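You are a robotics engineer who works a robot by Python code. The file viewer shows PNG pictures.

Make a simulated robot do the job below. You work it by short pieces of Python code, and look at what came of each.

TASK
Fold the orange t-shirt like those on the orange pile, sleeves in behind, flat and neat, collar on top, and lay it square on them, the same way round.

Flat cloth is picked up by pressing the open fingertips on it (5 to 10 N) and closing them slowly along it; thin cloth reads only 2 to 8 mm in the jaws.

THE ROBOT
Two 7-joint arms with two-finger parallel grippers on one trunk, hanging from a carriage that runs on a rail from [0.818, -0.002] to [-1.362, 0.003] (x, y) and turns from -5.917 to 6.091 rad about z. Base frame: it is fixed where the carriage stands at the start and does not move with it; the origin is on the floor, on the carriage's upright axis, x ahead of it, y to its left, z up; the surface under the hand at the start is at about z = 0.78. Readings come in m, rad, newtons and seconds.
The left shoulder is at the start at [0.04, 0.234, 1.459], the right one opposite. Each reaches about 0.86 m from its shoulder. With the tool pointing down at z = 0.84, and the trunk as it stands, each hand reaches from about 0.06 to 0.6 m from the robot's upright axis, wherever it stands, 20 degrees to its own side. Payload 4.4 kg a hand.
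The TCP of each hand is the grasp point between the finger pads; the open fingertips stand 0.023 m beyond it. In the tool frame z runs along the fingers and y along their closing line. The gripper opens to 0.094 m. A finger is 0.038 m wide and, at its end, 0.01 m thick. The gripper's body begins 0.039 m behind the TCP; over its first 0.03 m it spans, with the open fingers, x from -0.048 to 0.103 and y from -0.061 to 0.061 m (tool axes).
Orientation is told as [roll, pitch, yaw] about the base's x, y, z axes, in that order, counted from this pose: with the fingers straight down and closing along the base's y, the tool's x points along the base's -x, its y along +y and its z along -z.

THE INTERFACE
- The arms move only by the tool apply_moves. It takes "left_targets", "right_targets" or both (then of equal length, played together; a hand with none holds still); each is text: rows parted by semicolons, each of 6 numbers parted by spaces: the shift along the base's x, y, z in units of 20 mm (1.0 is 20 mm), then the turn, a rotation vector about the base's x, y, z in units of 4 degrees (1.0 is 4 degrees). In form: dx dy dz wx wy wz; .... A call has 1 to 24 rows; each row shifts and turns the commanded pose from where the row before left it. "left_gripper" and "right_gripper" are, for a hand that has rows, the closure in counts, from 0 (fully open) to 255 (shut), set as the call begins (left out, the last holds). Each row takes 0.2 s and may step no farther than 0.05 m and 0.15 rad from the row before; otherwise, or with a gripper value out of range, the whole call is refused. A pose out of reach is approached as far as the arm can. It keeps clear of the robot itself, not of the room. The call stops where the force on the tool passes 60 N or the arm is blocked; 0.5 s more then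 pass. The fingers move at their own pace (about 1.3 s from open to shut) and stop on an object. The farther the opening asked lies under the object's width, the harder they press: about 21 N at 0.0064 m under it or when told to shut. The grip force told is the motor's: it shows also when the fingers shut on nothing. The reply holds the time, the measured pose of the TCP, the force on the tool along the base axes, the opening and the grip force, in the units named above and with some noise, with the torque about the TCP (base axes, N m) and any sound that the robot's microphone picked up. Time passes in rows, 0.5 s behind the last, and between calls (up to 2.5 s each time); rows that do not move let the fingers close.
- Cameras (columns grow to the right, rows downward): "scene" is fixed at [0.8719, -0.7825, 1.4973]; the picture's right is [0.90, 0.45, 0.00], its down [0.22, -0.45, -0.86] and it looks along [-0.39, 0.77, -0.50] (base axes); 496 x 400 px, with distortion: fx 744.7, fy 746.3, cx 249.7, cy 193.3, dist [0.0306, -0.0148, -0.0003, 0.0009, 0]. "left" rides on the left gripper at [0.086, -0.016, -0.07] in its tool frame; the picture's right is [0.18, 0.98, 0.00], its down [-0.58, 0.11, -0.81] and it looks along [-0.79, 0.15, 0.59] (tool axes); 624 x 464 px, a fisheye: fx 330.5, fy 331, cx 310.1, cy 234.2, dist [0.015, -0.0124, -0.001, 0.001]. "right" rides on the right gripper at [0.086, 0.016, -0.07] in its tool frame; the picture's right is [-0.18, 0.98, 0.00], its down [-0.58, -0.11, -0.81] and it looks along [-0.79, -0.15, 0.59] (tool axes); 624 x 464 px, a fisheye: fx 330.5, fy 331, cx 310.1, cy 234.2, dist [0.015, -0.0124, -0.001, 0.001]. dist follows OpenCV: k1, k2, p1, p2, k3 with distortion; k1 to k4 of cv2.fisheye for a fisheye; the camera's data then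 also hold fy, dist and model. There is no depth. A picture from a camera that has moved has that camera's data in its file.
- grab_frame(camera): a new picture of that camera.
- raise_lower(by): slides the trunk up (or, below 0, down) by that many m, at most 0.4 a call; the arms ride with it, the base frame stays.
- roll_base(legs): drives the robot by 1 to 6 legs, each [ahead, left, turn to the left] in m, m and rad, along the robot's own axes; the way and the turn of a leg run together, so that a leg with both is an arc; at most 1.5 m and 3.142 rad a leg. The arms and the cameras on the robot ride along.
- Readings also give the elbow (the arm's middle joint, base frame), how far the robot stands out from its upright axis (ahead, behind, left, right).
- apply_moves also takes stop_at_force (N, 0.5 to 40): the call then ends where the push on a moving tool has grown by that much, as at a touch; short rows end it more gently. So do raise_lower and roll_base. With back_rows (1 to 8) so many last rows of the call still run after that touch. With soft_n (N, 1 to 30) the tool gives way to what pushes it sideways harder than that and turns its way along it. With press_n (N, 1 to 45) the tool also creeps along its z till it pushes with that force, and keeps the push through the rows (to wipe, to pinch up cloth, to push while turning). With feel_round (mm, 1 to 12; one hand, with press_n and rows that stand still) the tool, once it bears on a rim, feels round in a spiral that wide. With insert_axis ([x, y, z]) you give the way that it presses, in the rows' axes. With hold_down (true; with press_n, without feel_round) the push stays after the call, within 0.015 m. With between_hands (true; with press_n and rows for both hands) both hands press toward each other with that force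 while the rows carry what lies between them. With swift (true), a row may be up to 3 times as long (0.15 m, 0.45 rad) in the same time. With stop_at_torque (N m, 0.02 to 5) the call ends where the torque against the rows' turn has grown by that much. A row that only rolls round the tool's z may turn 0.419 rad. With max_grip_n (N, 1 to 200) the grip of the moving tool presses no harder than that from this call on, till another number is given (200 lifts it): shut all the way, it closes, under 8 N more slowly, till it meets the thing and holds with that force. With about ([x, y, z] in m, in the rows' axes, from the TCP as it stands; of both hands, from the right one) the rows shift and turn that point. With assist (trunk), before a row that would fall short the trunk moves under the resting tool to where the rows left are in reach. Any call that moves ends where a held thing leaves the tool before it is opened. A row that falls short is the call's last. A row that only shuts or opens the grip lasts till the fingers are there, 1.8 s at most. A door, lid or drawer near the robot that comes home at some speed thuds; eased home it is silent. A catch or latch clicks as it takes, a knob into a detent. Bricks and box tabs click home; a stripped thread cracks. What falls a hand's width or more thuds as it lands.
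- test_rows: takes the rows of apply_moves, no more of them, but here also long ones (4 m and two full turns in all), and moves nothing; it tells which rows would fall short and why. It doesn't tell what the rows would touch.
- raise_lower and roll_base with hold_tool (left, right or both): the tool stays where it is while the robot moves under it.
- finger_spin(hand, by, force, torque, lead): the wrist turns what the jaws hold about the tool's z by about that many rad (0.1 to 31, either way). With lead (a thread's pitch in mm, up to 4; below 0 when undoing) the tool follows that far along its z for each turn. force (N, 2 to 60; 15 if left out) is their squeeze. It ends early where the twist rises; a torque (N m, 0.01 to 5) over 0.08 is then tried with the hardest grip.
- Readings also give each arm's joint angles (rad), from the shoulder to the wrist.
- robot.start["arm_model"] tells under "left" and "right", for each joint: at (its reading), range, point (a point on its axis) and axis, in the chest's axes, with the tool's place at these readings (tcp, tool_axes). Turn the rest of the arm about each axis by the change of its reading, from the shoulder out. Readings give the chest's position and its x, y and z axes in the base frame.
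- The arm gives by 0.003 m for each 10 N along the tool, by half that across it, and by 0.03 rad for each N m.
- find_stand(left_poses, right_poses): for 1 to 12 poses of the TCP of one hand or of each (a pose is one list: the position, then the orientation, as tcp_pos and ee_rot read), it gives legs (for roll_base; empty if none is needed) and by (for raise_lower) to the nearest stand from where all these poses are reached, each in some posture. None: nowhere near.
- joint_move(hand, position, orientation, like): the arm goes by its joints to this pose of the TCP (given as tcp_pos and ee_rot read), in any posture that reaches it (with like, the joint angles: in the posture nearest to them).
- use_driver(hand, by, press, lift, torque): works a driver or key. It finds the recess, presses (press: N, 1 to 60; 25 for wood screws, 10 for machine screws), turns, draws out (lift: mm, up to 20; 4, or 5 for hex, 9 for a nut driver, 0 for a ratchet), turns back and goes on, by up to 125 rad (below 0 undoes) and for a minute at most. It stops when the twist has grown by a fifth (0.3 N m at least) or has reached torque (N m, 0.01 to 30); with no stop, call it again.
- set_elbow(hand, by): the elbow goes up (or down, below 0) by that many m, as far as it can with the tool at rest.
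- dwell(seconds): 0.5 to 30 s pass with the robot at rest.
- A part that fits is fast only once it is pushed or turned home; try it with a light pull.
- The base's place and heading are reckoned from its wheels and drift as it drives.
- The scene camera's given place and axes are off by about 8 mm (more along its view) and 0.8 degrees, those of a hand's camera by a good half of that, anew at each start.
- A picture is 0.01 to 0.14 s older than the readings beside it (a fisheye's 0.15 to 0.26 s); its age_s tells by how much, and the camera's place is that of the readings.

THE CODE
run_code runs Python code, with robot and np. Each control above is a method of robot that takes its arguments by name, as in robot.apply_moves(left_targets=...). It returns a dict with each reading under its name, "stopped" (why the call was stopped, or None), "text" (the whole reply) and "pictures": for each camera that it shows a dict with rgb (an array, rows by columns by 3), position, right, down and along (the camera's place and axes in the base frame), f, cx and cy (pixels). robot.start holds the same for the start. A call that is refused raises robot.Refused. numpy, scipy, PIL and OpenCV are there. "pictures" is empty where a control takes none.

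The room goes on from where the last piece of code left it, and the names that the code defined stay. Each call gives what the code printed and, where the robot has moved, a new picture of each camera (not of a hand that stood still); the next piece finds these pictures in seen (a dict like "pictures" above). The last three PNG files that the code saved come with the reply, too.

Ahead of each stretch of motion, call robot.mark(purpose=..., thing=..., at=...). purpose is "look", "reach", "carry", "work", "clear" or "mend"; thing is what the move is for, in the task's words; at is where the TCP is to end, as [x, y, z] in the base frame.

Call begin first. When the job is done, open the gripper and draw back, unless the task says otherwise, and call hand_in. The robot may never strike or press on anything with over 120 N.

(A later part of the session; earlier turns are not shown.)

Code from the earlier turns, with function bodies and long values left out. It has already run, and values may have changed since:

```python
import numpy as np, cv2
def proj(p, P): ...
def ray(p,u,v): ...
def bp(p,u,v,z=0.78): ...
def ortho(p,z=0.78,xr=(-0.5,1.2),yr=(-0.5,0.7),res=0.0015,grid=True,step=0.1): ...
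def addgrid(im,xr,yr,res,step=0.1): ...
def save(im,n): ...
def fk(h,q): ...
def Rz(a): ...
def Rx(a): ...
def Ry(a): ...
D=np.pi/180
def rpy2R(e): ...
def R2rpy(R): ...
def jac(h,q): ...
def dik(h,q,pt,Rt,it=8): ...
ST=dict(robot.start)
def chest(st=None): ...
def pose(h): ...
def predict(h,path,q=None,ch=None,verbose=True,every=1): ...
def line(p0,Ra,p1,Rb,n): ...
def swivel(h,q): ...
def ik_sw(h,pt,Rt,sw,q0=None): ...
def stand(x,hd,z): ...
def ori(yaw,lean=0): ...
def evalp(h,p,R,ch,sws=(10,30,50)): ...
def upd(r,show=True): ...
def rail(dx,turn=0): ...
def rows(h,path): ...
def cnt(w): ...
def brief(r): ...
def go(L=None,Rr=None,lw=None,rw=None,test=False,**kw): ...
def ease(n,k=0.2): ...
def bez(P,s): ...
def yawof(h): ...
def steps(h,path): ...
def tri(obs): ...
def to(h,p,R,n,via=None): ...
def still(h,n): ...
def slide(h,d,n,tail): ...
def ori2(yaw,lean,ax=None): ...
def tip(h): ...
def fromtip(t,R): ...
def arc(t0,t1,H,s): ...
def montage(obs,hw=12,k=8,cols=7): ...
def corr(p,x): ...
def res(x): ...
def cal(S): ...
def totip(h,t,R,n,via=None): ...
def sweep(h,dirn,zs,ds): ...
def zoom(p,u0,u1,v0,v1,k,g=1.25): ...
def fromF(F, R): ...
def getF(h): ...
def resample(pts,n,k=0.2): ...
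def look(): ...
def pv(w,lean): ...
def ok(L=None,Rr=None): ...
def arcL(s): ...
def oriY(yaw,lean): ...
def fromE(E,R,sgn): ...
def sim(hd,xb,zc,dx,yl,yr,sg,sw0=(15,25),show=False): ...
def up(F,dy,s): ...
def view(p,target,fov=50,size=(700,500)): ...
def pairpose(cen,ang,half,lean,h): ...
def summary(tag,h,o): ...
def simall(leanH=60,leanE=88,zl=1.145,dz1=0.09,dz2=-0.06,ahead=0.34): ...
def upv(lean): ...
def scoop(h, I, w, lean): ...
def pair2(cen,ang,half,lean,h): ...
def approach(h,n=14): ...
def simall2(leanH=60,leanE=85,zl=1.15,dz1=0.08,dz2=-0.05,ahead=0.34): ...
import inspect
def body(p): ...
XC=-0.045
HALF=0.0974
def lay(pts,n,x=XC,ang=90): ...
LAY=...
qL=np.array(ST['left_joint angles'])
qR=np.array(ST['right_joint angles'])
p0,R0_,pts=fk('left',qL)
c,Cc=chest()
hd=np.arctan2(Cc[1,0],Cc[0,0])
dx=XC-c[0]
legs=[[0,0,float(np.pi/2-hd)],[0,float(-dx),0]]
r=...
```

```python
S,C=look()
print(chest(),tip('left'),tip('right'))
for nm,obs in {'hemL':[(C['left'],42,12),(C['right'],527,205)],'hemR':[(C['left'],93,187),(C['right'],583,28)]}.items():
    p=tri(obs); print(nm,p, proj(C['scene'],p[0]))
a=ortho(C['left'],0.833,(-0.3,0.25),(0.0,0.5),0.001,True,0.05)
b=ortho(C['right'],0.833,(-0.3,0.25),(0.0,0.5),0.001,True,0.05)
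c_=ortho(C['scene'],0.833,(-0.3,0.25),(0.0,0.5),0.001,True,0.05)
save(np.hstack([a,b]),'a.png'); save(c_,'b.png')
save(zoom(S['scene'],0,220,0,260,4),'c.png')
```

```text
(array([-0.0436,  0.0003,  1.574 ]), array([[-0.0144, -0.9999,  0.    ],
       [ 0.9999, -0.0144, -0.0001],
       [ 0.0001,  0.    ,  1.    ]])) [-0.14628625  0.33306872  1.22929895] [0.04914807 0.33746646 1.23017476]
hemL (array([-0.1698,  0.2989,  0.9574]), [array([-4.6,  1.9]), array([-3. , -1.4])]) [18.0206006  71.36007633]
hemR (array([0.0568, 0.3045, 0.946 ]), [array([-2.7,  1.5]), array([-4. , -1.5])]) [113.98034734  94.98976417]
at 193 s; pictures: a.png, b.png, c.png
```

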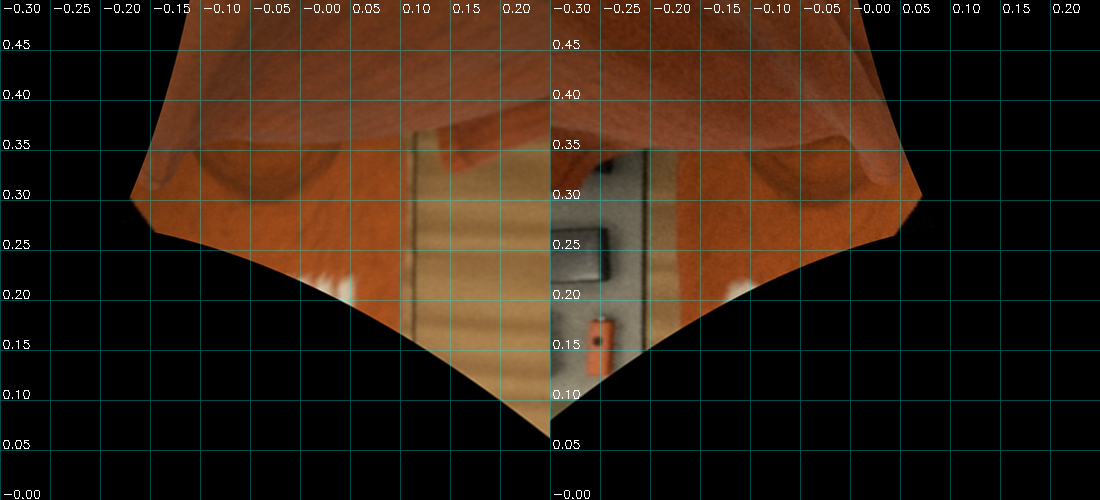

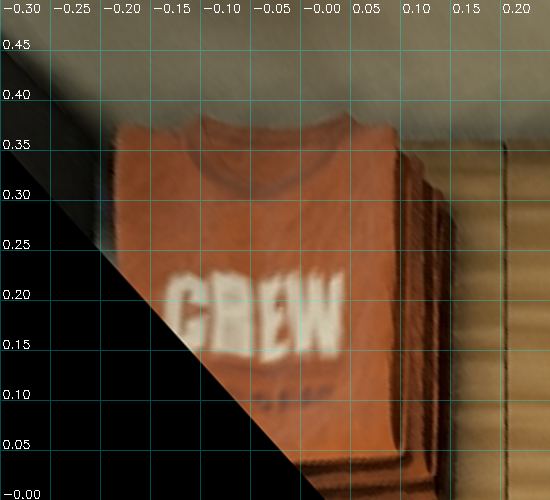

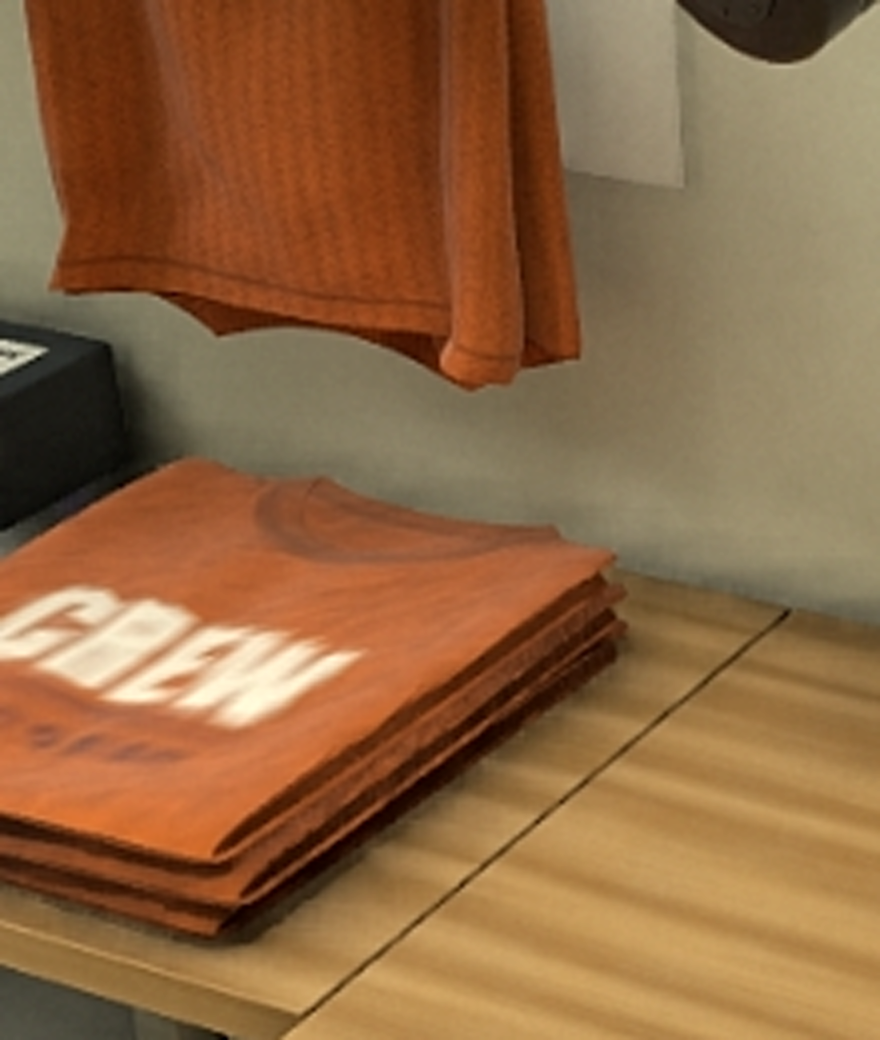

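```python
def bodycam(p,c,hd):
    A=Rz(hd*D); q=dict(p)
    q['position']=A.T@(p['position']-c)
    for k in('right','down','along'): q[k]=A.T@p[k]
    return q
sc=C['scene']
v1=bodycam(sc,np.array([0.3382,-0.0008,1.4648]),15.66)
for drift in (0.0,-0.009):
    v2=bodycam(sc,np.array([-0.0436+drift,0.0003,1.574]),90.83)
    print('drift',drift)
    for nm,a,b in [('hemL',(362.5,232),(13.5,72)),('hemR',(357,330),(110,91)),('shR',(407,358.4),(145,89.5)),('neckR',(407,358.4),(118,97)),('flapR',(380,347),(128,95))]:
        print(nm,tri([(v1,*a),(v2,*b)]))
c,Cc=chest()
print('tips body',Cc.T@(tip('left')-c),Cc.T@(tip('right')-c))
def hit(p,u,v,ax,val):
    d=ray(p,u,v); t=(val-p['position'][ax])/d[ax]; return (p['position']+t*d).round(3)
for fx in (0.345,0.355,0.365):
    print(fx,'neckL',hit(v2,54.5,83.7,0,fx),'neckR',hit(v2,118,97,0,fx),'shR',hit(v2,145,89.5,0,fx))
print('pile',[bp(sc,u,v,0.828).round(3) for u,v in [(46,114.5),(80,119.5),(138.7,131.3),(153.5,138),(53,214.5)]])
# pile edges in hand cams
save(np.hstack([zoom(S['left'],0,200,0,260,3),zoom(S['right'],424,624,0,260,3)]),'a.png')
```

```text
drift 0.0
hemL (array([ 0.3022,  0.1351, -0.6216]), [array([-0. , -0.7]), array([0.3, 0.4])])
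hemR (array([ 0.3067, -0.0964, -0.6262]), [array([-0. , -3.1]), array([1.4, 1.7])])
shR (array([ 0.3739, -0.1294, -0.6396]), [array([ 0. , -0.9]), array([0.4, 0.4])])
neckR (array([ 0.3775, -0.0691, -0.6773]), [array([-0.3, -9.6]), array([4.3, 4.8])])
flapR (array([ 0.3389, -0.1122, -0.6411]), [array([ 0. , -0.8]), array([0.3, 0.4])])
drift -0.009
hemL (array([ 0.3025,  0.128 , -0.6199]), [array([0. , 0.8]), array([-0.4, -0.6])])
hemR (array([ 0.3069, -0.1031, -0.6243]), [array([ 0. , -0.9]), array([0.4, 0.5])])
shR (array([ 0.3738, -0.1363, -0.6375]), [array([0. , 1.5]), array([-0.6, -0.7])])
neckR (array([ 0.3773, -0.0759, -0.6752]), [array([-0.2, -7.4]), array([3.3, 3.7])])
flapR (array([ 0.339 , -0.119 , -0.6391]), [array([0. , 1.5]), array([-0.7, -0.8])])
tips body [ 0.33417966  0.09788411 -0.34473432] [ 0.33576279 -0.09759399 -0.34385895]
0.345 neckL [ 0.345  0.063 -0.65 ] neckR [ 0.345 -0.092 -0.652] shR [ 0.345 -0.157 -0.625]
0.355 neckL [ 0.355  0.072 -0.655] neckR [ 0.355 -0.085 -0.657] shR [ 0.355 -0.15  -0.63 ]
0.365 neckL [ 0.365  0.08  -0.66 ] neckR [ 0.365 -0.077 -0.662] shR [ 0.365 -0.143 -0.635]
pile [array([-0.187,  0.379,  0.828]), array([-0.105,  0.39 ,  0.828]), array([0.042, 0.396, 0.828]), array([0.087, 0.382, 0.828]), array([0.094, 0.053, 0.828])]
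at 193 s; pictures: a.png
```

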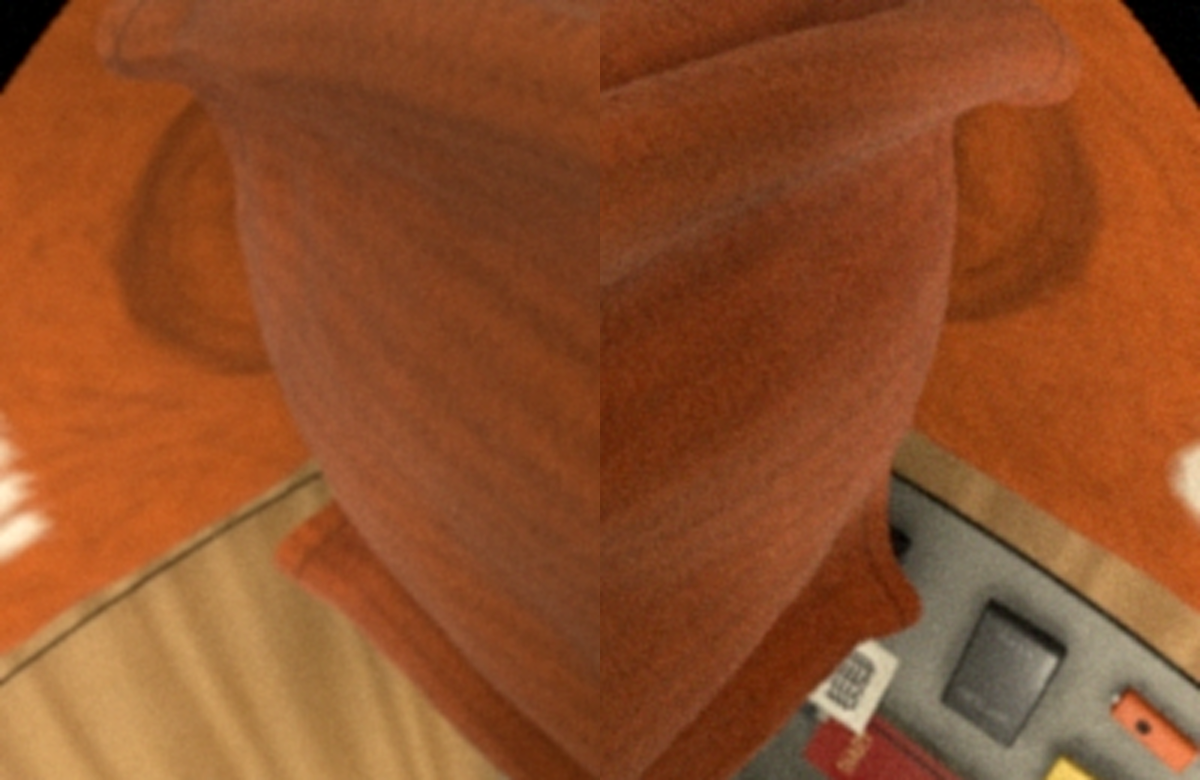

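```python
XC=-0.037
robot.mark(purpose="carry",thing="folded orange t-shirt",at=[XC,0.37,1.17])
r=upd(robot.set_elbow(hand='left',by=-0.012),False); brief(r)
print('sw',swivel('left',np.array(ST['left_joint angles']))/D)
P={h:to(h,*pair2([XC,0.388,1.23],90,HALF,50,h),4) for h in('left','right')}
LAY=[(0.388,1.155,50),(0.387,1.135,50),(0.378,1.121,50),(0.355,1.11,50),(0.315,1.096,51),(0.27,1.067,54),(0.22,1.023,59),(0.168,0.97,66),(0.12,0.912,75),(0.092,0.88,81),(0.072,0.862,85)]
c,Cc=chest()
for h in('left','right'):
    o=predict(h,P[h],verbose=False); summary('fwd',h,o)
    o2=predict(h,lay(LAY,24,XC)[h],q=o[-1][0],ch=(c-[0,0,0.075],Cc),verbose=False); summary('lay',h,o2)
print(ok(P['left'],P['right']))
```

```text
t 194.3 stopped None
left [-0.1465, 0.3151, 1.2438] rot [50.6  0.3  0.7] F [2.6, 1.2, 1.8] w 0.0076 gf 20.9 elb [-0.308, -0.059, 1.212] q [-0.326, 0.129, -0.628, 2.431, -0.559, -1.325, -1.059]
right [0.0489, 0.3196, 1.2448] rot [ -50.2   -0.1 -179.3] F [-1.7, -1.4, 1.0] w 0.0076 gf 20.8 elb [0.355, 0.131, 1.248] q [0.218, 0.536, -1.183, 2.431, -0.429, -1.693, -0.417]
sw 26.19689619334836
fwd left err 0.000 elb x -0.30..-0.29 y -0.05..-0.00 qmin [-0.29  0.07 -0.62  2.32 -0.54 -1.36 -1.1 ] qmax [-0.17  0.12 -0.59  2.41 -0.46 -1.34 -1.07] jump 0.04
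lay left err 0.000 elb x -0.35..-0.29 y -0.20..-0.01 qmin [-0.77  0.09 -0.91  0.92 -2.29 -1.39 -1.07] qmax [-0.19  0.24 -0.58  2.29 -0.47 -0.61  0.98] jump 0.17
fwd right err 0.000 elb x 0.36..0.36 y 0.14..0.16 qmin [ 0.24  0.54 -1.16  2.35 -0.4  -1.68 -0.42] qmax [ 0.29  0.55 -1.09  2.42 -0.29 -1.63 -0.42] jump 0.04
lay right err 0.000 elb x 0.25..0.38 y -0.05..0.15 qmin [-0.25  0.23 -1.55  0.94 -1.68 -1.69 -0.4 ] qmax [ 0.27  0.62 -1.11  2.32 -0.32 -1.41  0.86] jump 0.17
True
at 195 s; pictures: scene
```

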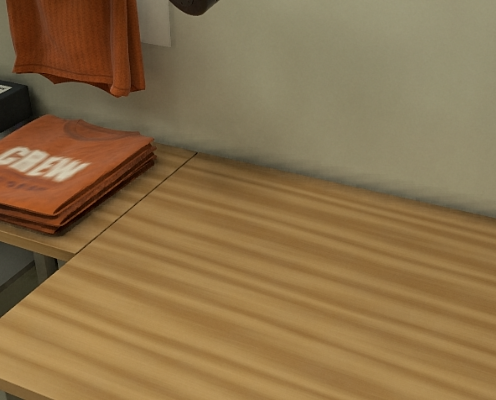

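```python
P={h:to(h,*pair2([XC,0.388,1.23],90,HALF,50,h),6) for h in('left','right')}
if ok(P['left'],P['right']):
    r=go(P['left'],P['right'])
    if r['stopped'] is None:
        r=upd(robot.raise_lower(by=-0.075),False); brief(r)
print(chest()[0],tip('left'),tip('right'))
S,C=look()
save(zoom(S['scene'],0,240,0,260,4),'c.png')
a=ortho(C['left'],0.83,(-0.3,0.25),(0.1,0.5),0.001,True,0.05)
b=ortho(C['right'],0.83,(-0.3,0.25),(0.1,0.5),0.001,True,0.05)
save(np.hstack([a,b]),'a.png')
```

```text
t 197.1 stopped None
left [-0.1333, 0.3697, 1.2447] rot [50.1  0.2  0. ] F [1.8, 2.7, 2.1] w 0.0076 gf 21.3 elb [-0.288, -0.001, 1.2] q [-0.171, 0.072, -0.59, 2.32, -0.473, -1.363, -1.1]
right [0.0599, 0.3699, 1.2444] rot [ -50.1   -0.2 -179.9] F [-2.2, -1.8, 1.3] w 0.0076 gf 19.4 elb [0.361, 0.154, 1.259] q [0.286, 0.553, -1.089, 2.354, -0.297, -1.62, -0.428]
  > left joints allow a turn about the tool's z of: [4.014, -0.698]
  > right joints allow a turn about the tool's z of: [2.618, -4.014]
t 198.8 stopped None
left [-0.1332, 0.3698, 1.1705] rot [50.2  0.2  0. ] F [1.0, 2.7, -0.2] w 0.0076 gf 21.4 elb [-0.287, -0.001, 1.125] q [-0.171, 0.07, -0.59, 2.321, -0.473, -1.365, -1.103]
right [0.0603, 0.3706, 1.1708] rot [ -50.2   -0.2 -179.9] F [-1.7, -2.2, 0.8] w 0.0076 gf 19.6 elb [0.362, 0.156, 1.184] q [0.293, 0.555, -1.091, 2.358, -0.291, -1.625, -0.426]
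[-0.044   0.0003  1.4988] [-0.13324418  0.38746823  1.1557748 ] [0.06022768 0.38826814 1.1560748 ]
at 199 s; pictures: scene, right, left, c.png, a.png
```

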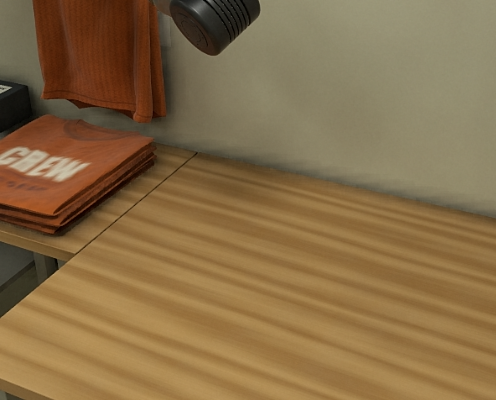

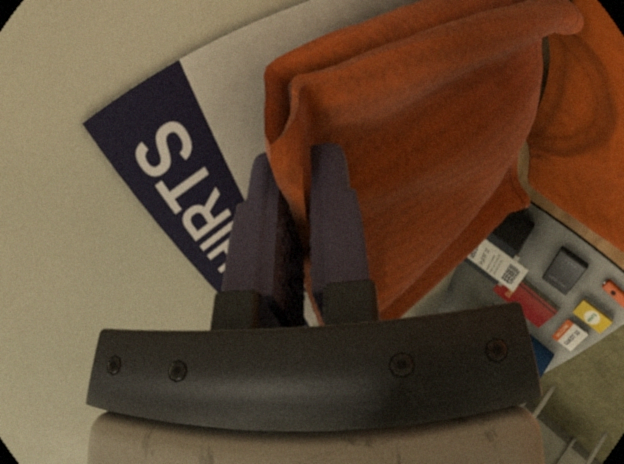

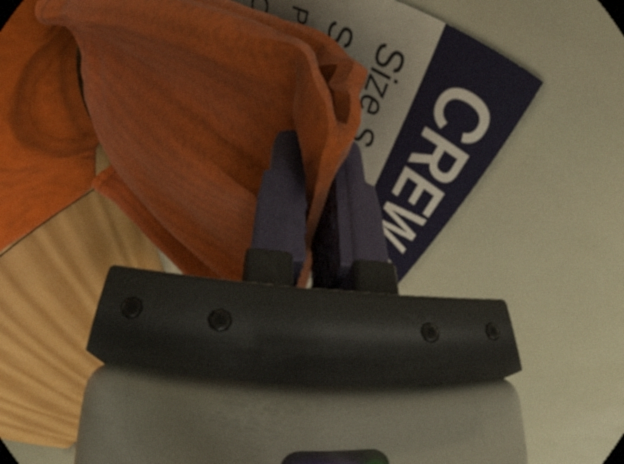

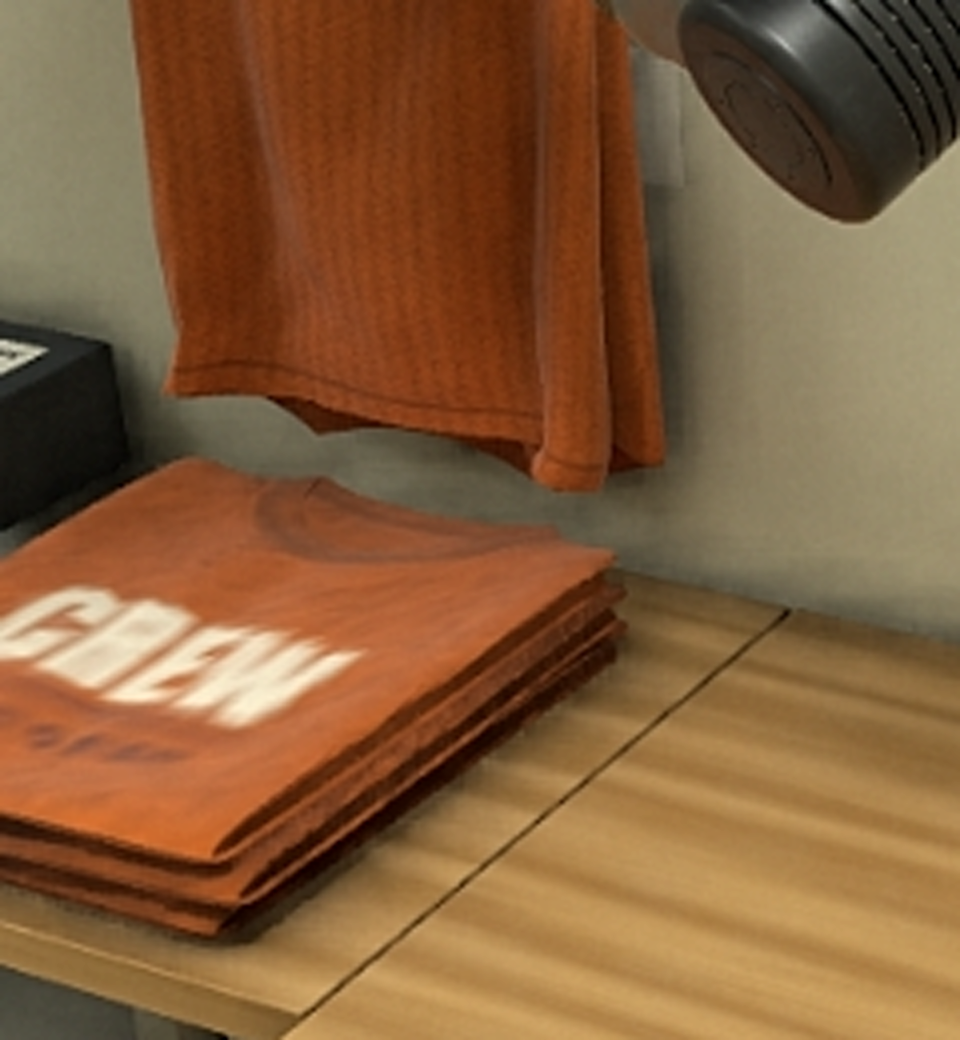

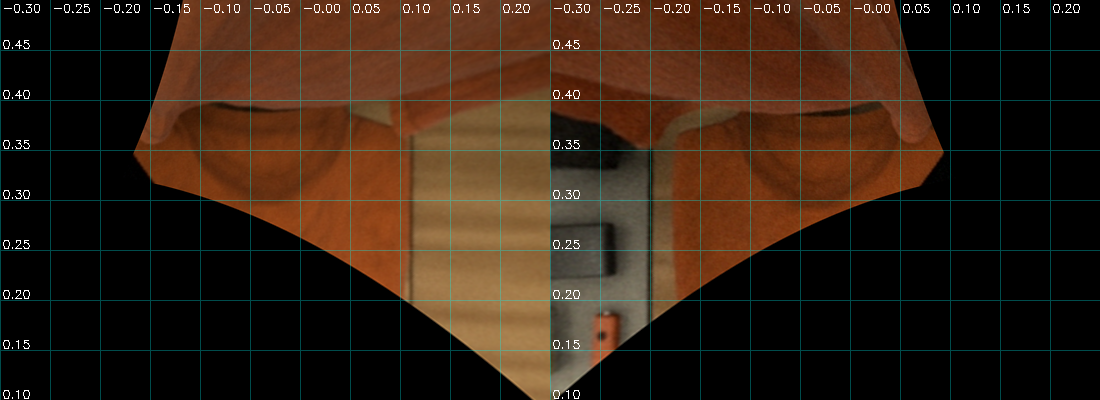

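```python
robot.mark(purpose="carry",thing="folded orange t-shirt",at=[XC,0.05,0.865])
P=lay(LAY[:6],14,XC)
print(steps('left',P['left']),steps('right',P['right']))
if ok(P['left'],P['right']):
    r=go(P['left'],P['right'])
print(chest()[0],tip('left'),tip('right'))
S,C=look()
save(zoom(S['scene'],0,240,0,260,4),'c.png')
save(np.hstack([zoom(S['left'],0,260,0,260,3),zoom(S['right'],364,624,0,260,3)]),'a.png')
```

```text
(np.float64(0.012), np.float64(0.011)) (np.float64(0.012), np.float64(0.011))
t 202.5 stopped None
left [-0.1344, 0.2513, 1.0802] rot [53.6 -0.2  0.1] F [1.6, 1.5, 0.1] w 0.0076 gf 20.7 elb [-0.329, -0.142, 1.173] q [-0.567, 0.192, -0.656, 2.241, -0.819, -0.937, -0.773]
right [0.0602, 0.2513, 1.0801] rot [-53.5   0.4 179.7] F [-1.9, -1.8, 1.7] w 0.0076 gf 19.8 elb [0.379, 0.055, 1.175] q [0.002, 0.609, -1.307, 2.264, -0.764, -1.487, -0.194]
  > left joints allow a turn about the tool's z of: [3.84, -1.047]
  > right joints allow a turn about the tool's z of: [4.189, -3.665]
[-0.044   0.0004  1.4994] [-0.13439612  0.26981947  1.06656075] [0.06039915 0.26979129 1.06642401]
at 203 s; pictures: scene, right, left, c.png, a.png
```

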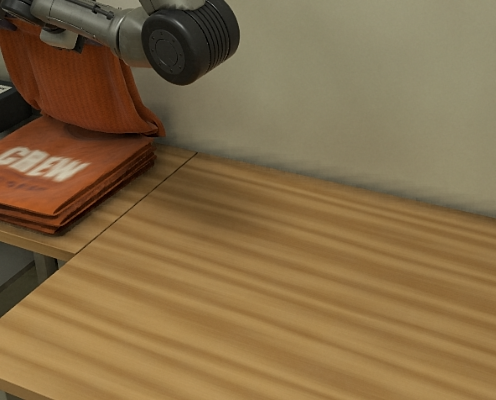

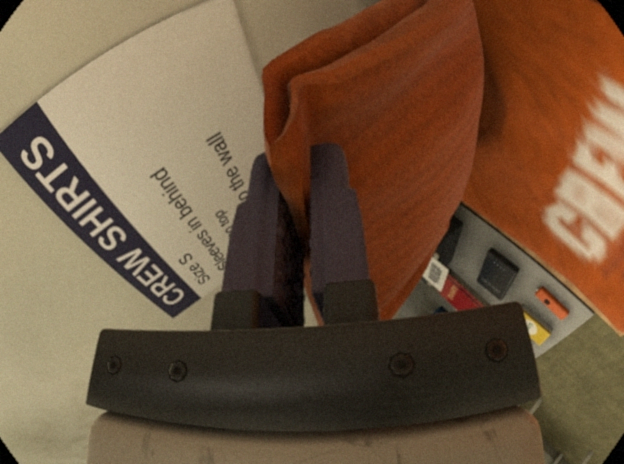

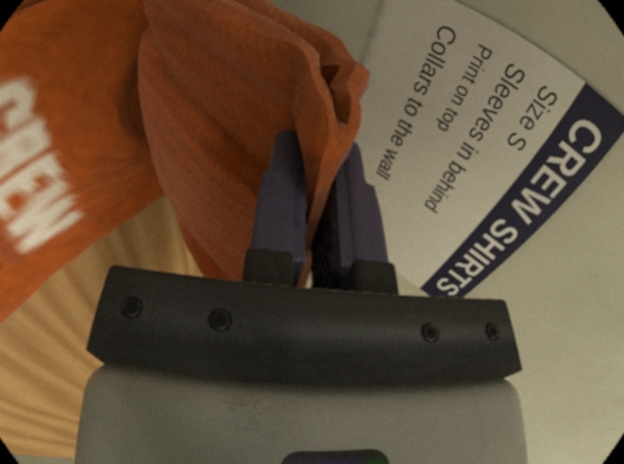

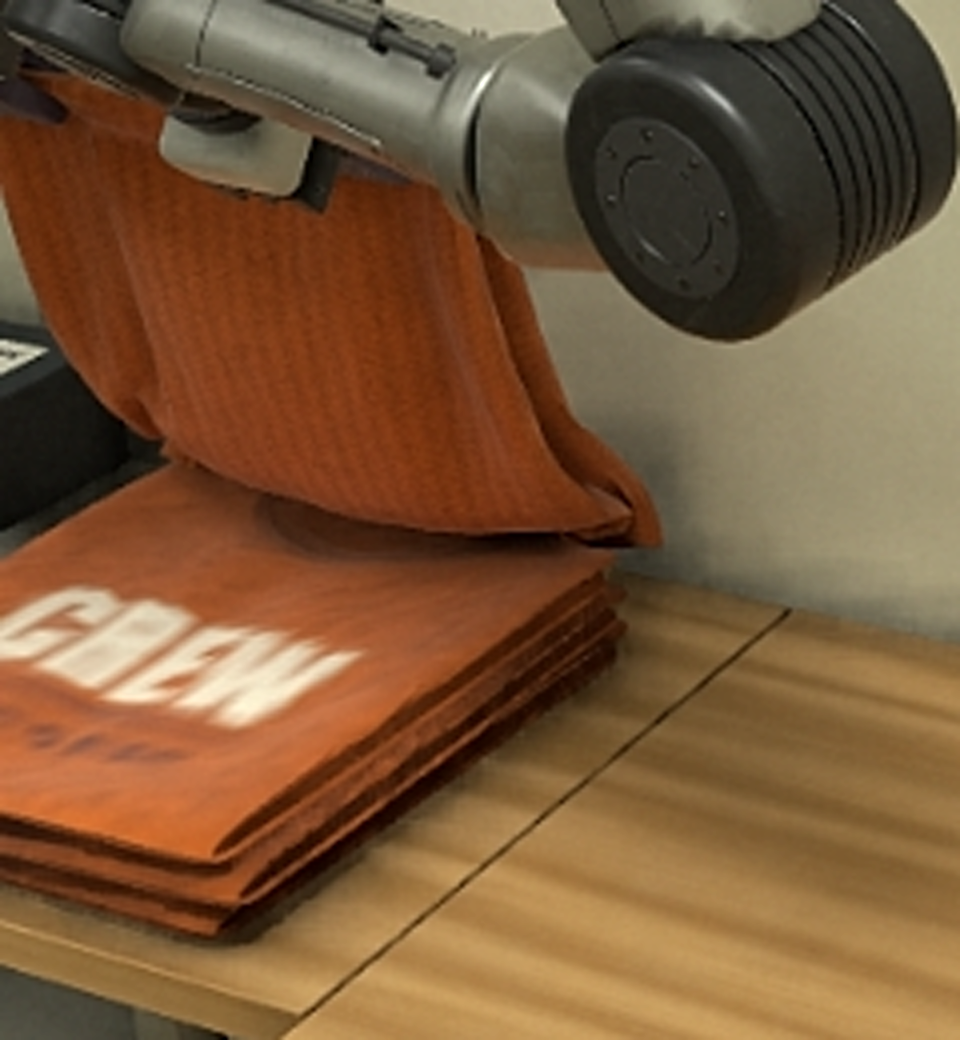

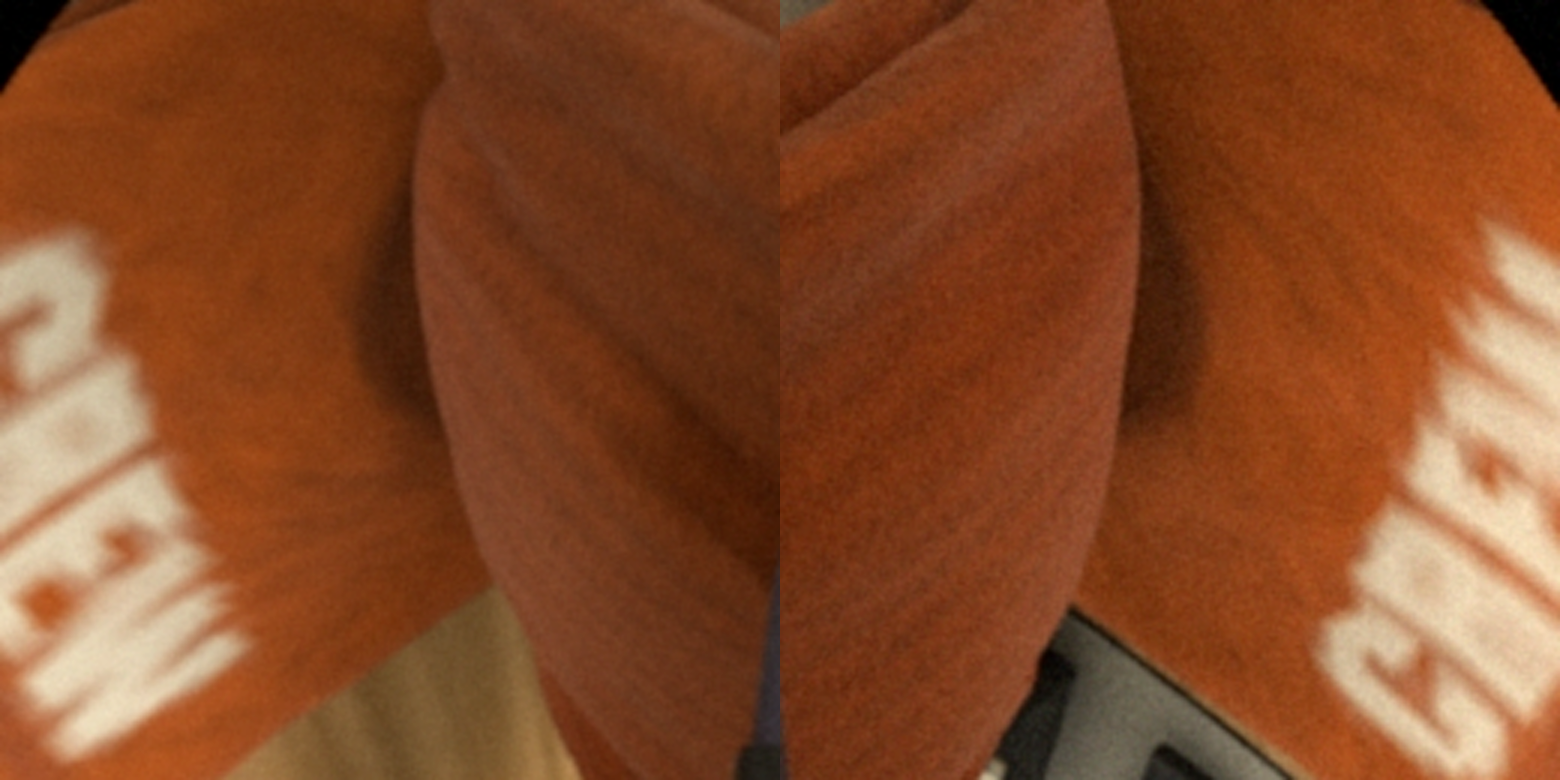

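```python
fr=[robot.grab_frame(camera='scene')['pictures']['scene']['rgb'].astype(float) for _ in range(6)]
av=dict(S['scene']); av['rgb']=np.mean(fr,0).astype(np.uint8)
save(zoom(av,10,90,75,135,12,1.6),'a.png')
save(zoom(av,110,180,90,150,12,1.6),'b.png')
sc=C['scene']
for u,v in [(41,113),(38,108),(165.5,136),(157.5,130)]:
    print((u,v),[bp(sc,u,v,z).round(3) for z in (0.83,0.84,0.85,0.86)])
```

```text
(41, 113) [array([-0.199,  0.377,  0.83 ]), array([-0.183,  0.36 ,  0.84 ]), array([-0.167,  0.343,  0.85 ]), array([-0.151,  0.325,  0.86 ])]
(38, 108) [array([-0.223,  0.396,  0.83 ]), array([-0.207,  0.378,  0.84 ]), array([-0.19 ,  0.361,  0.85 ]), array([-0.174,  0.343,  0.86 ])]
(165.5, 136) [array([0.107, 0.398, 0.83 ]), array([0.118, 0.38 , 0.84 ]), array([0.13 , 0.362, 0.85 ]), array([0.141, 0.345, 0.86 ])]
(157.5, 130) [array([0.076, 0.415, 0.83 ]), array([0.088, 0.397, 0.84 ]), array([0.1  , 0.379, 0.85 ]), array([0.112, 0.361, 0.86 ])]
at 203 s; pictures: a.png, b.png
```

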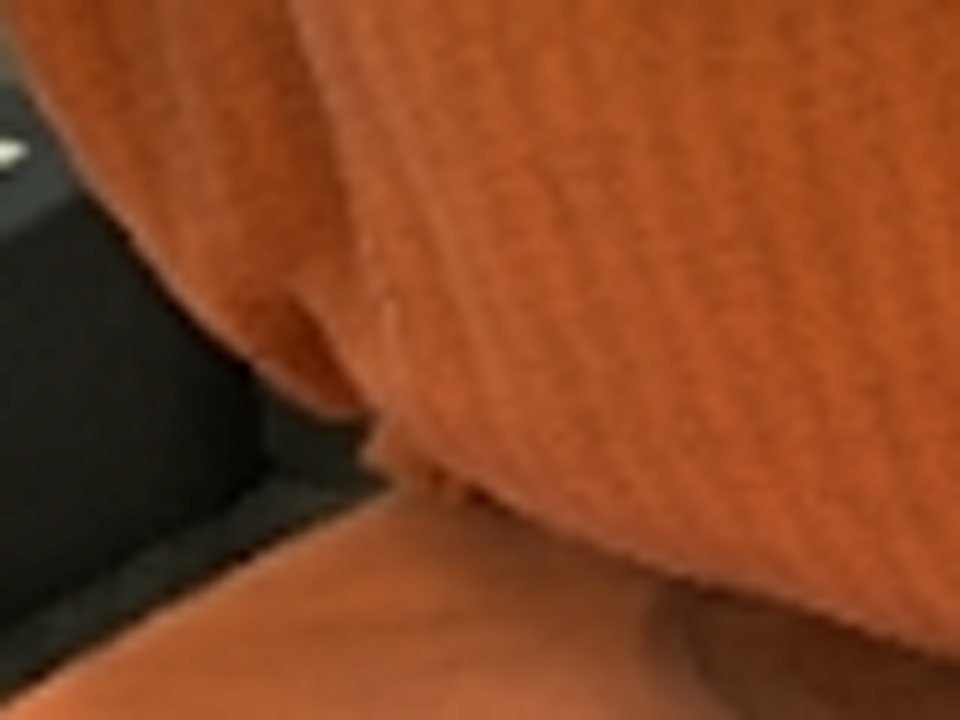

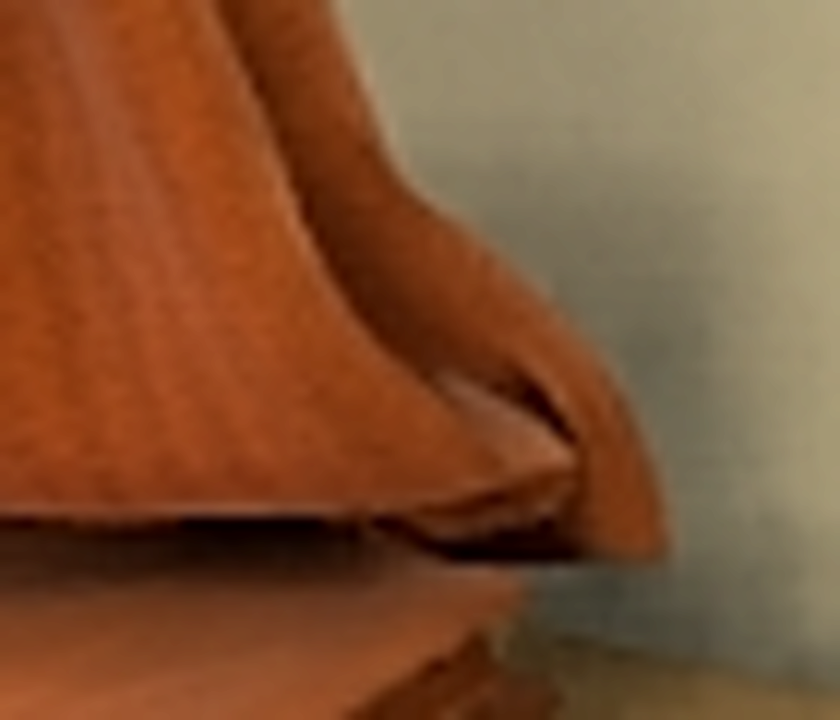

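```python
P=lay([(0.27,1.067,53.6),(0.238,1.051,56),(0.205,1.026,59),(0.158,0.975,65),(0.135,0.945,70)],12,XC)
print(steps('left',P['left']),steps('right',P['right']))
if ok(P['left'],P['right']):
    r=go(P['left'],P['right'])
print(chest()[0],tip('left'),tip('right'))
S,C=look()
def avg(cam,n=6):
    fr=[robot.grab_frame(camera=cam)['pictures'][cam] for _ in range(n)]
    a=dict(fr[-1]); a['rgb']=np.mean([f['rgb'].astype(float) for f in fr],0).astype(np.uint8); return a
save(zoom(avg('scene'),0,220,40,260,4),'c.png')
```

```text
(np.float64(0.016), np.float64(0.035)) (np.float64(0.016), np.float64(0.035))
t 206.0 stopped None
left [-0.1352, 0.1133, 0.9526] rot [70.   0.  -0.4] F [2.7, 2.4, -0.1] w 0.0076 gf 21.0 elb [-0.353, -0.184, 1.204] q [-0.702, 0.267, -0.766, 1.672, -1.943, -0.855, 0.442]
right [0.0607, 0.1129, 0.952] rot [ -70.3   -0.1 -179.7] F [-1.8, -1.3, 1.9] w 0.0074 gf 19.7 elb [0.348, -0.021, 1.164] q [-0.202, 0.515, -1.517, 1.677, -1.431, -1.468, 0.401]
  > left joints allow a turn about the tool's z of: [4.014, -2.618]
  > right joints allow a turn about the tool's z of: [2.618, -3.491]
[-0.0441  0.0002  1.4991] [-0.1350487   0.13491452  0.94473936] [0.06056339 0.13455366 0.94424755]
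at 206 s; pictures: scene, right, left, c.png
```

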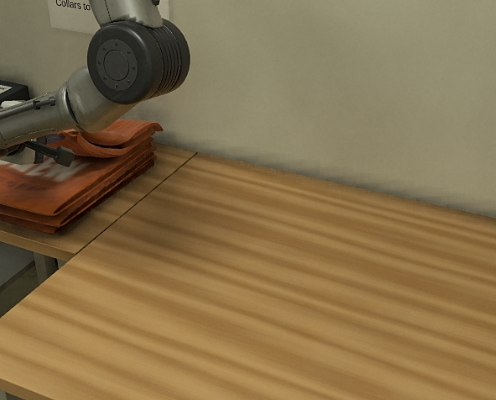

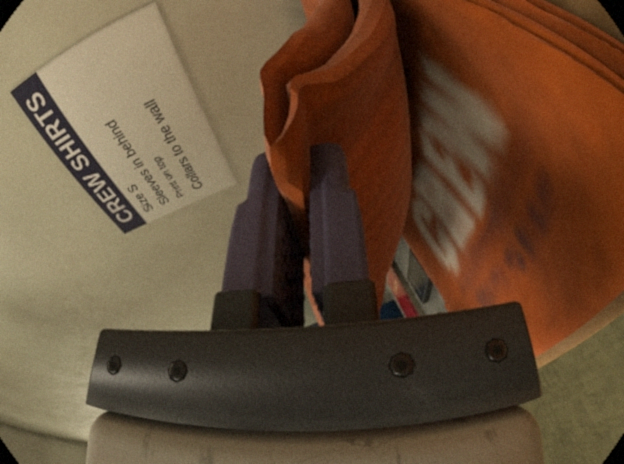

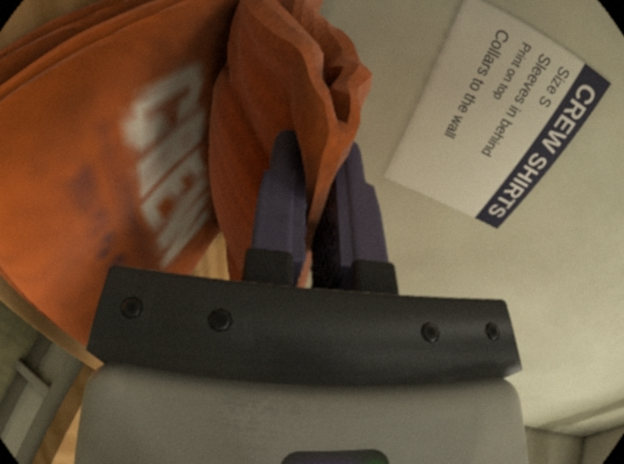

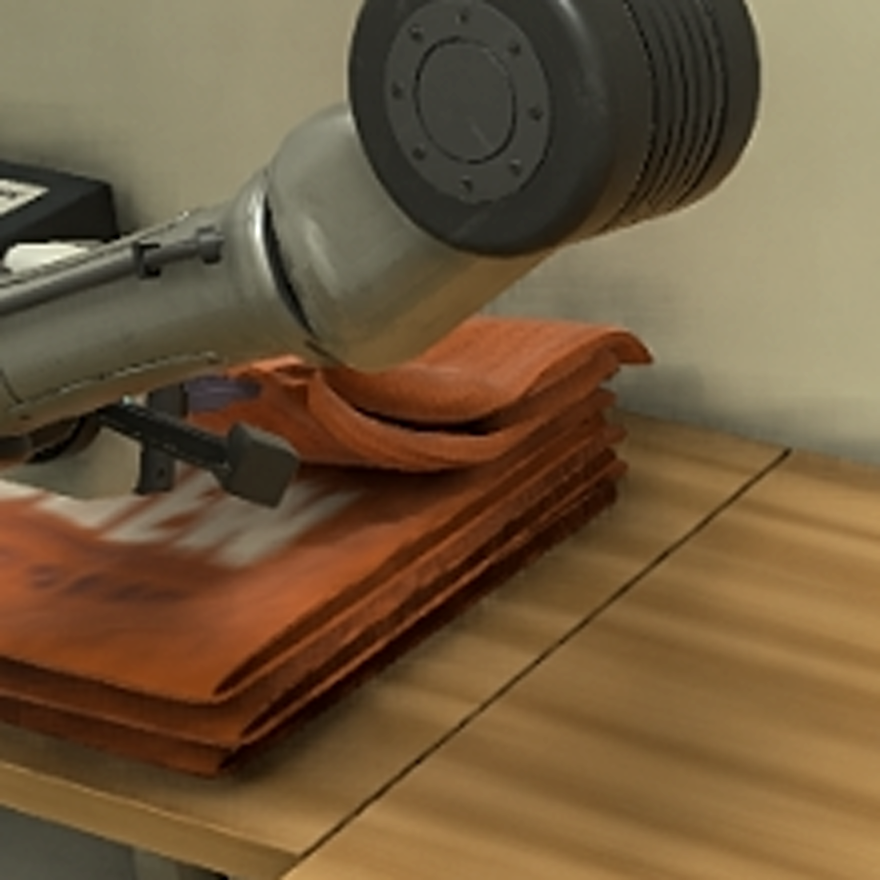

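```python
A={k:avg(k) for k in('left','right')}; CA=cal(A)
a=ortho(CA['left'],0.833,(-0.25,0.2),(-0.03,0.35),0.0007,True,0.05)
b=ortho(CA['right'],0.833,(-0.25,0.2),(-0.03,0.35),0.0007,True,0.05)
save(np.hstack([a,b]),'a.png')
save(cv2.resize(A['left']['rgb'],None,fx=2,fy=2,interpolation=cv2.INTER_CUBIC),'l.png')
save(cv2.resize(A['right']['rgb'],None,fx=2,fy=2,interpolation=cv2.INTER_CUBIC),'r.png')
print(CA['left']['position'],CA['right']['position'])
```

```text
[-0.22201911  0.0417314   0.9627766 ] [0.14883933 0.04435342 0.95726766]
at 206 s; pictures: a.png, l.png, r.png
```

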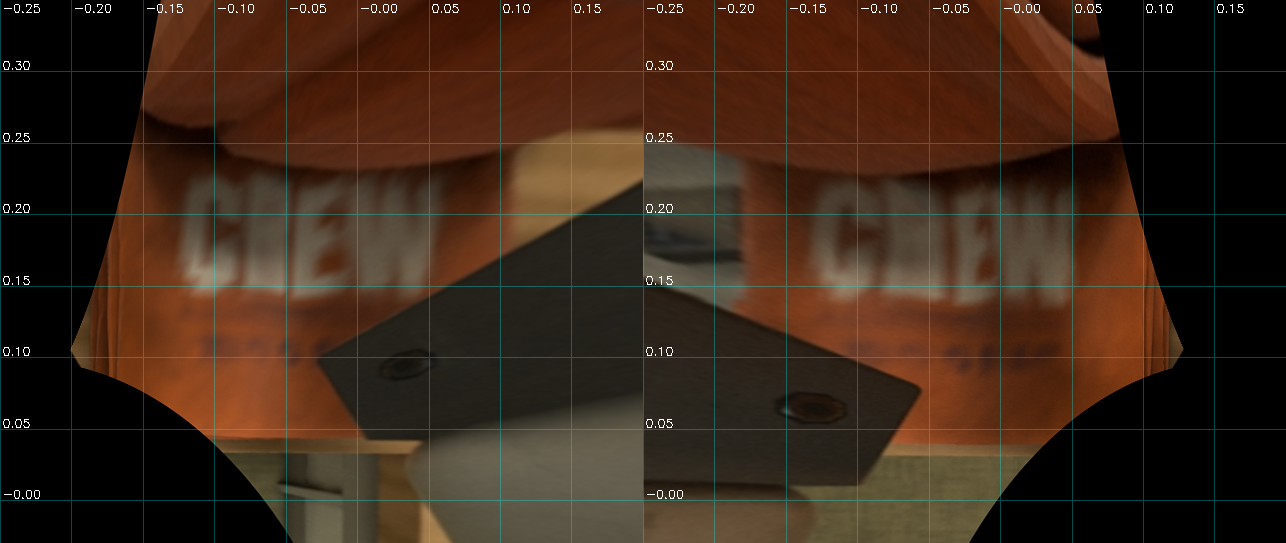

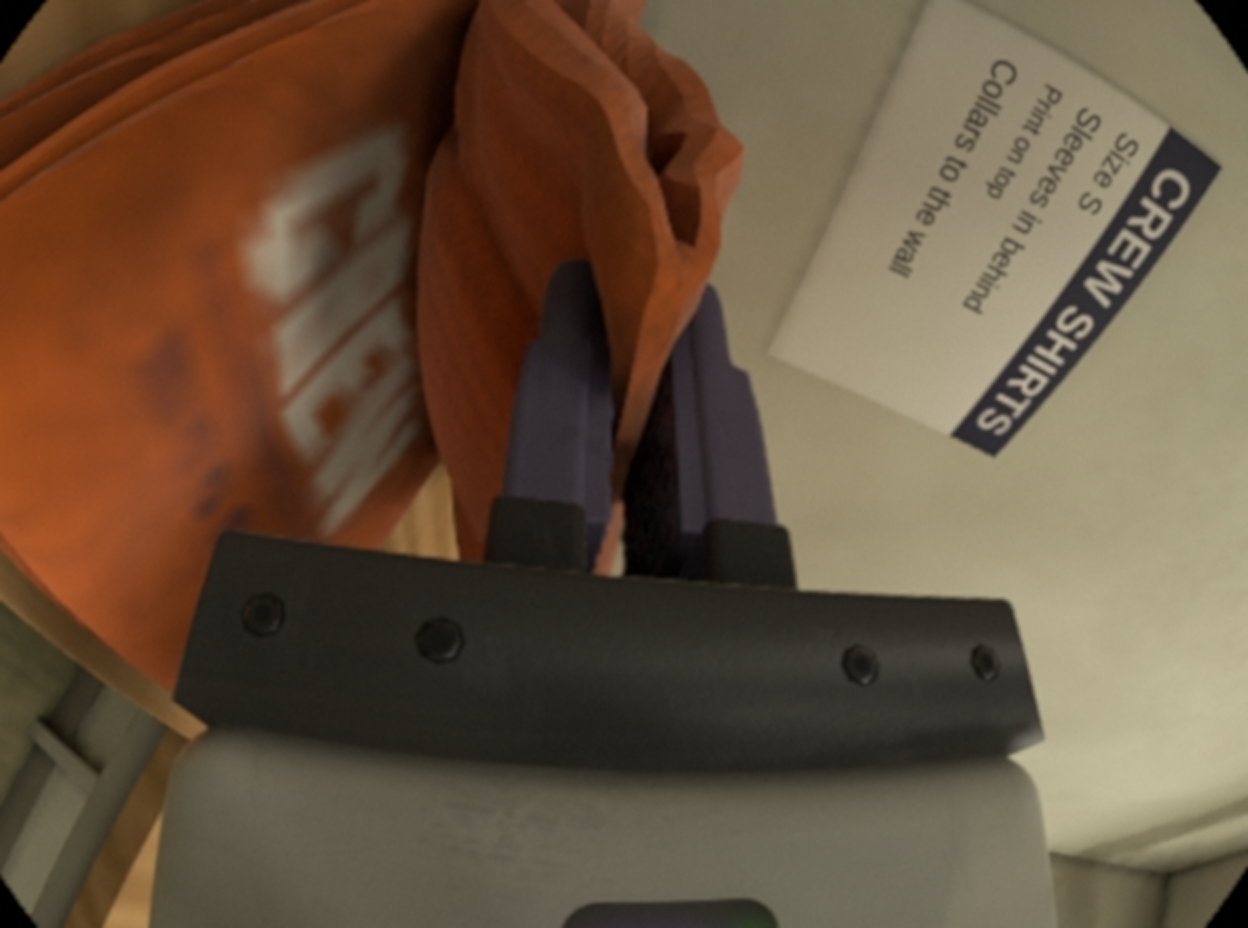

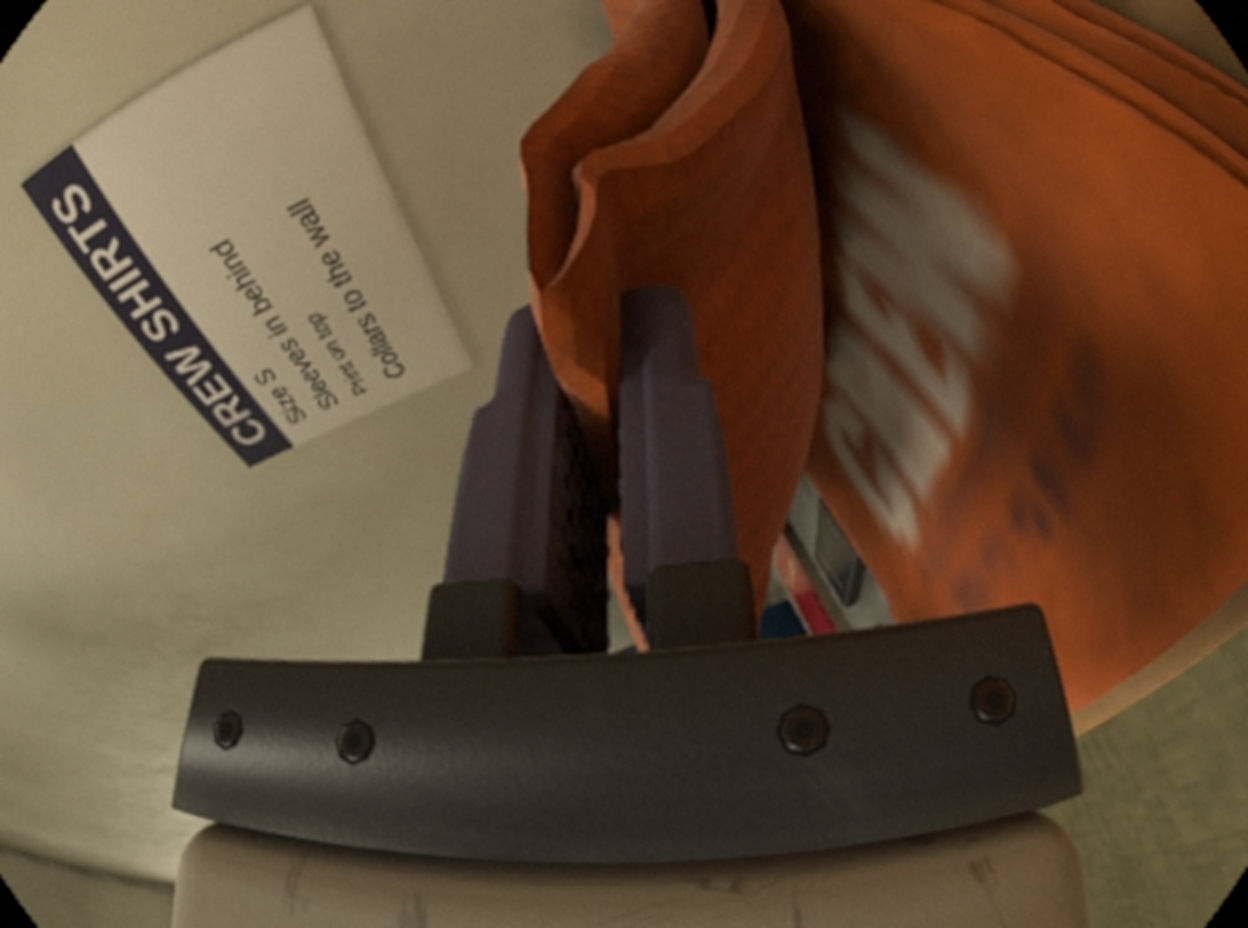

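```python
P=lay([(0.135,0.945,70),(0.108,0.912,76),(0.086,0.885,81),(0.071,0.868,84),(0.062,0.859,85)],10,-0.0355)
print(steps('left',P['left']),steps('right',P['right']))
if ok(P['left'],P['right']):
    r=go(P['left'],P['right'])
print(chest()[0],tip('left'),tip('right'))
S,C=look()
save(zoom(avg('scene'),0,220,60,260,4),'c.png')
A={k:avg(k) for k in('left','right')}; CA=cal(A)
save(cv2.resize(A['left']['rgb'],None,fx=2,fy=2,interpolation=cv2.INTER_CUBIC),'l.png')
save(cv2.resize(A['right']['rgb'],None,fx=2,fy=2,interpolation=cv2.INTER_CUBIC),'r.png')
```

```text
(np.float64(0.012), np.float64(0.028)) (np.float64(0.012), np.float64(0.028))
t 208.8 stopped None
left [-0.1322, 0.0395, 0.861] rot [85.  -0.2  0.3] F [3.0, 4.2, -0.4] w 0.0076 gf 21.1 elb [-0.292, -0.125, 1.16] q [-0.492, 0.108, -0.946, 0.878, -2.258, -1.429, 0.984]
right [0.0617, 0.0397, 0.8613] rot [ -84.7   -0.3 -179.9] F [-1.4, -1.4, 0.9] w 0.0074 gf 20.0 elb [0.243, -0.052, 1.14] q [-0.264, 0.222, -1.553, 0.906, -1.681, -1.698, 0.887]
  > left joints allow a turn about the tool's z of: [4.189, -2.094]
  > right joints allow a turn about the tool's z of: [2.094, -3.84]
[-0.044   0.0004  1.4991] [-0.13230859  0.06241316  0.8590062 ] [0.06165287 0.062601   0.85916877]
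at 209 s; pictures: scene, right, left, c.png, l.png, r.png
```

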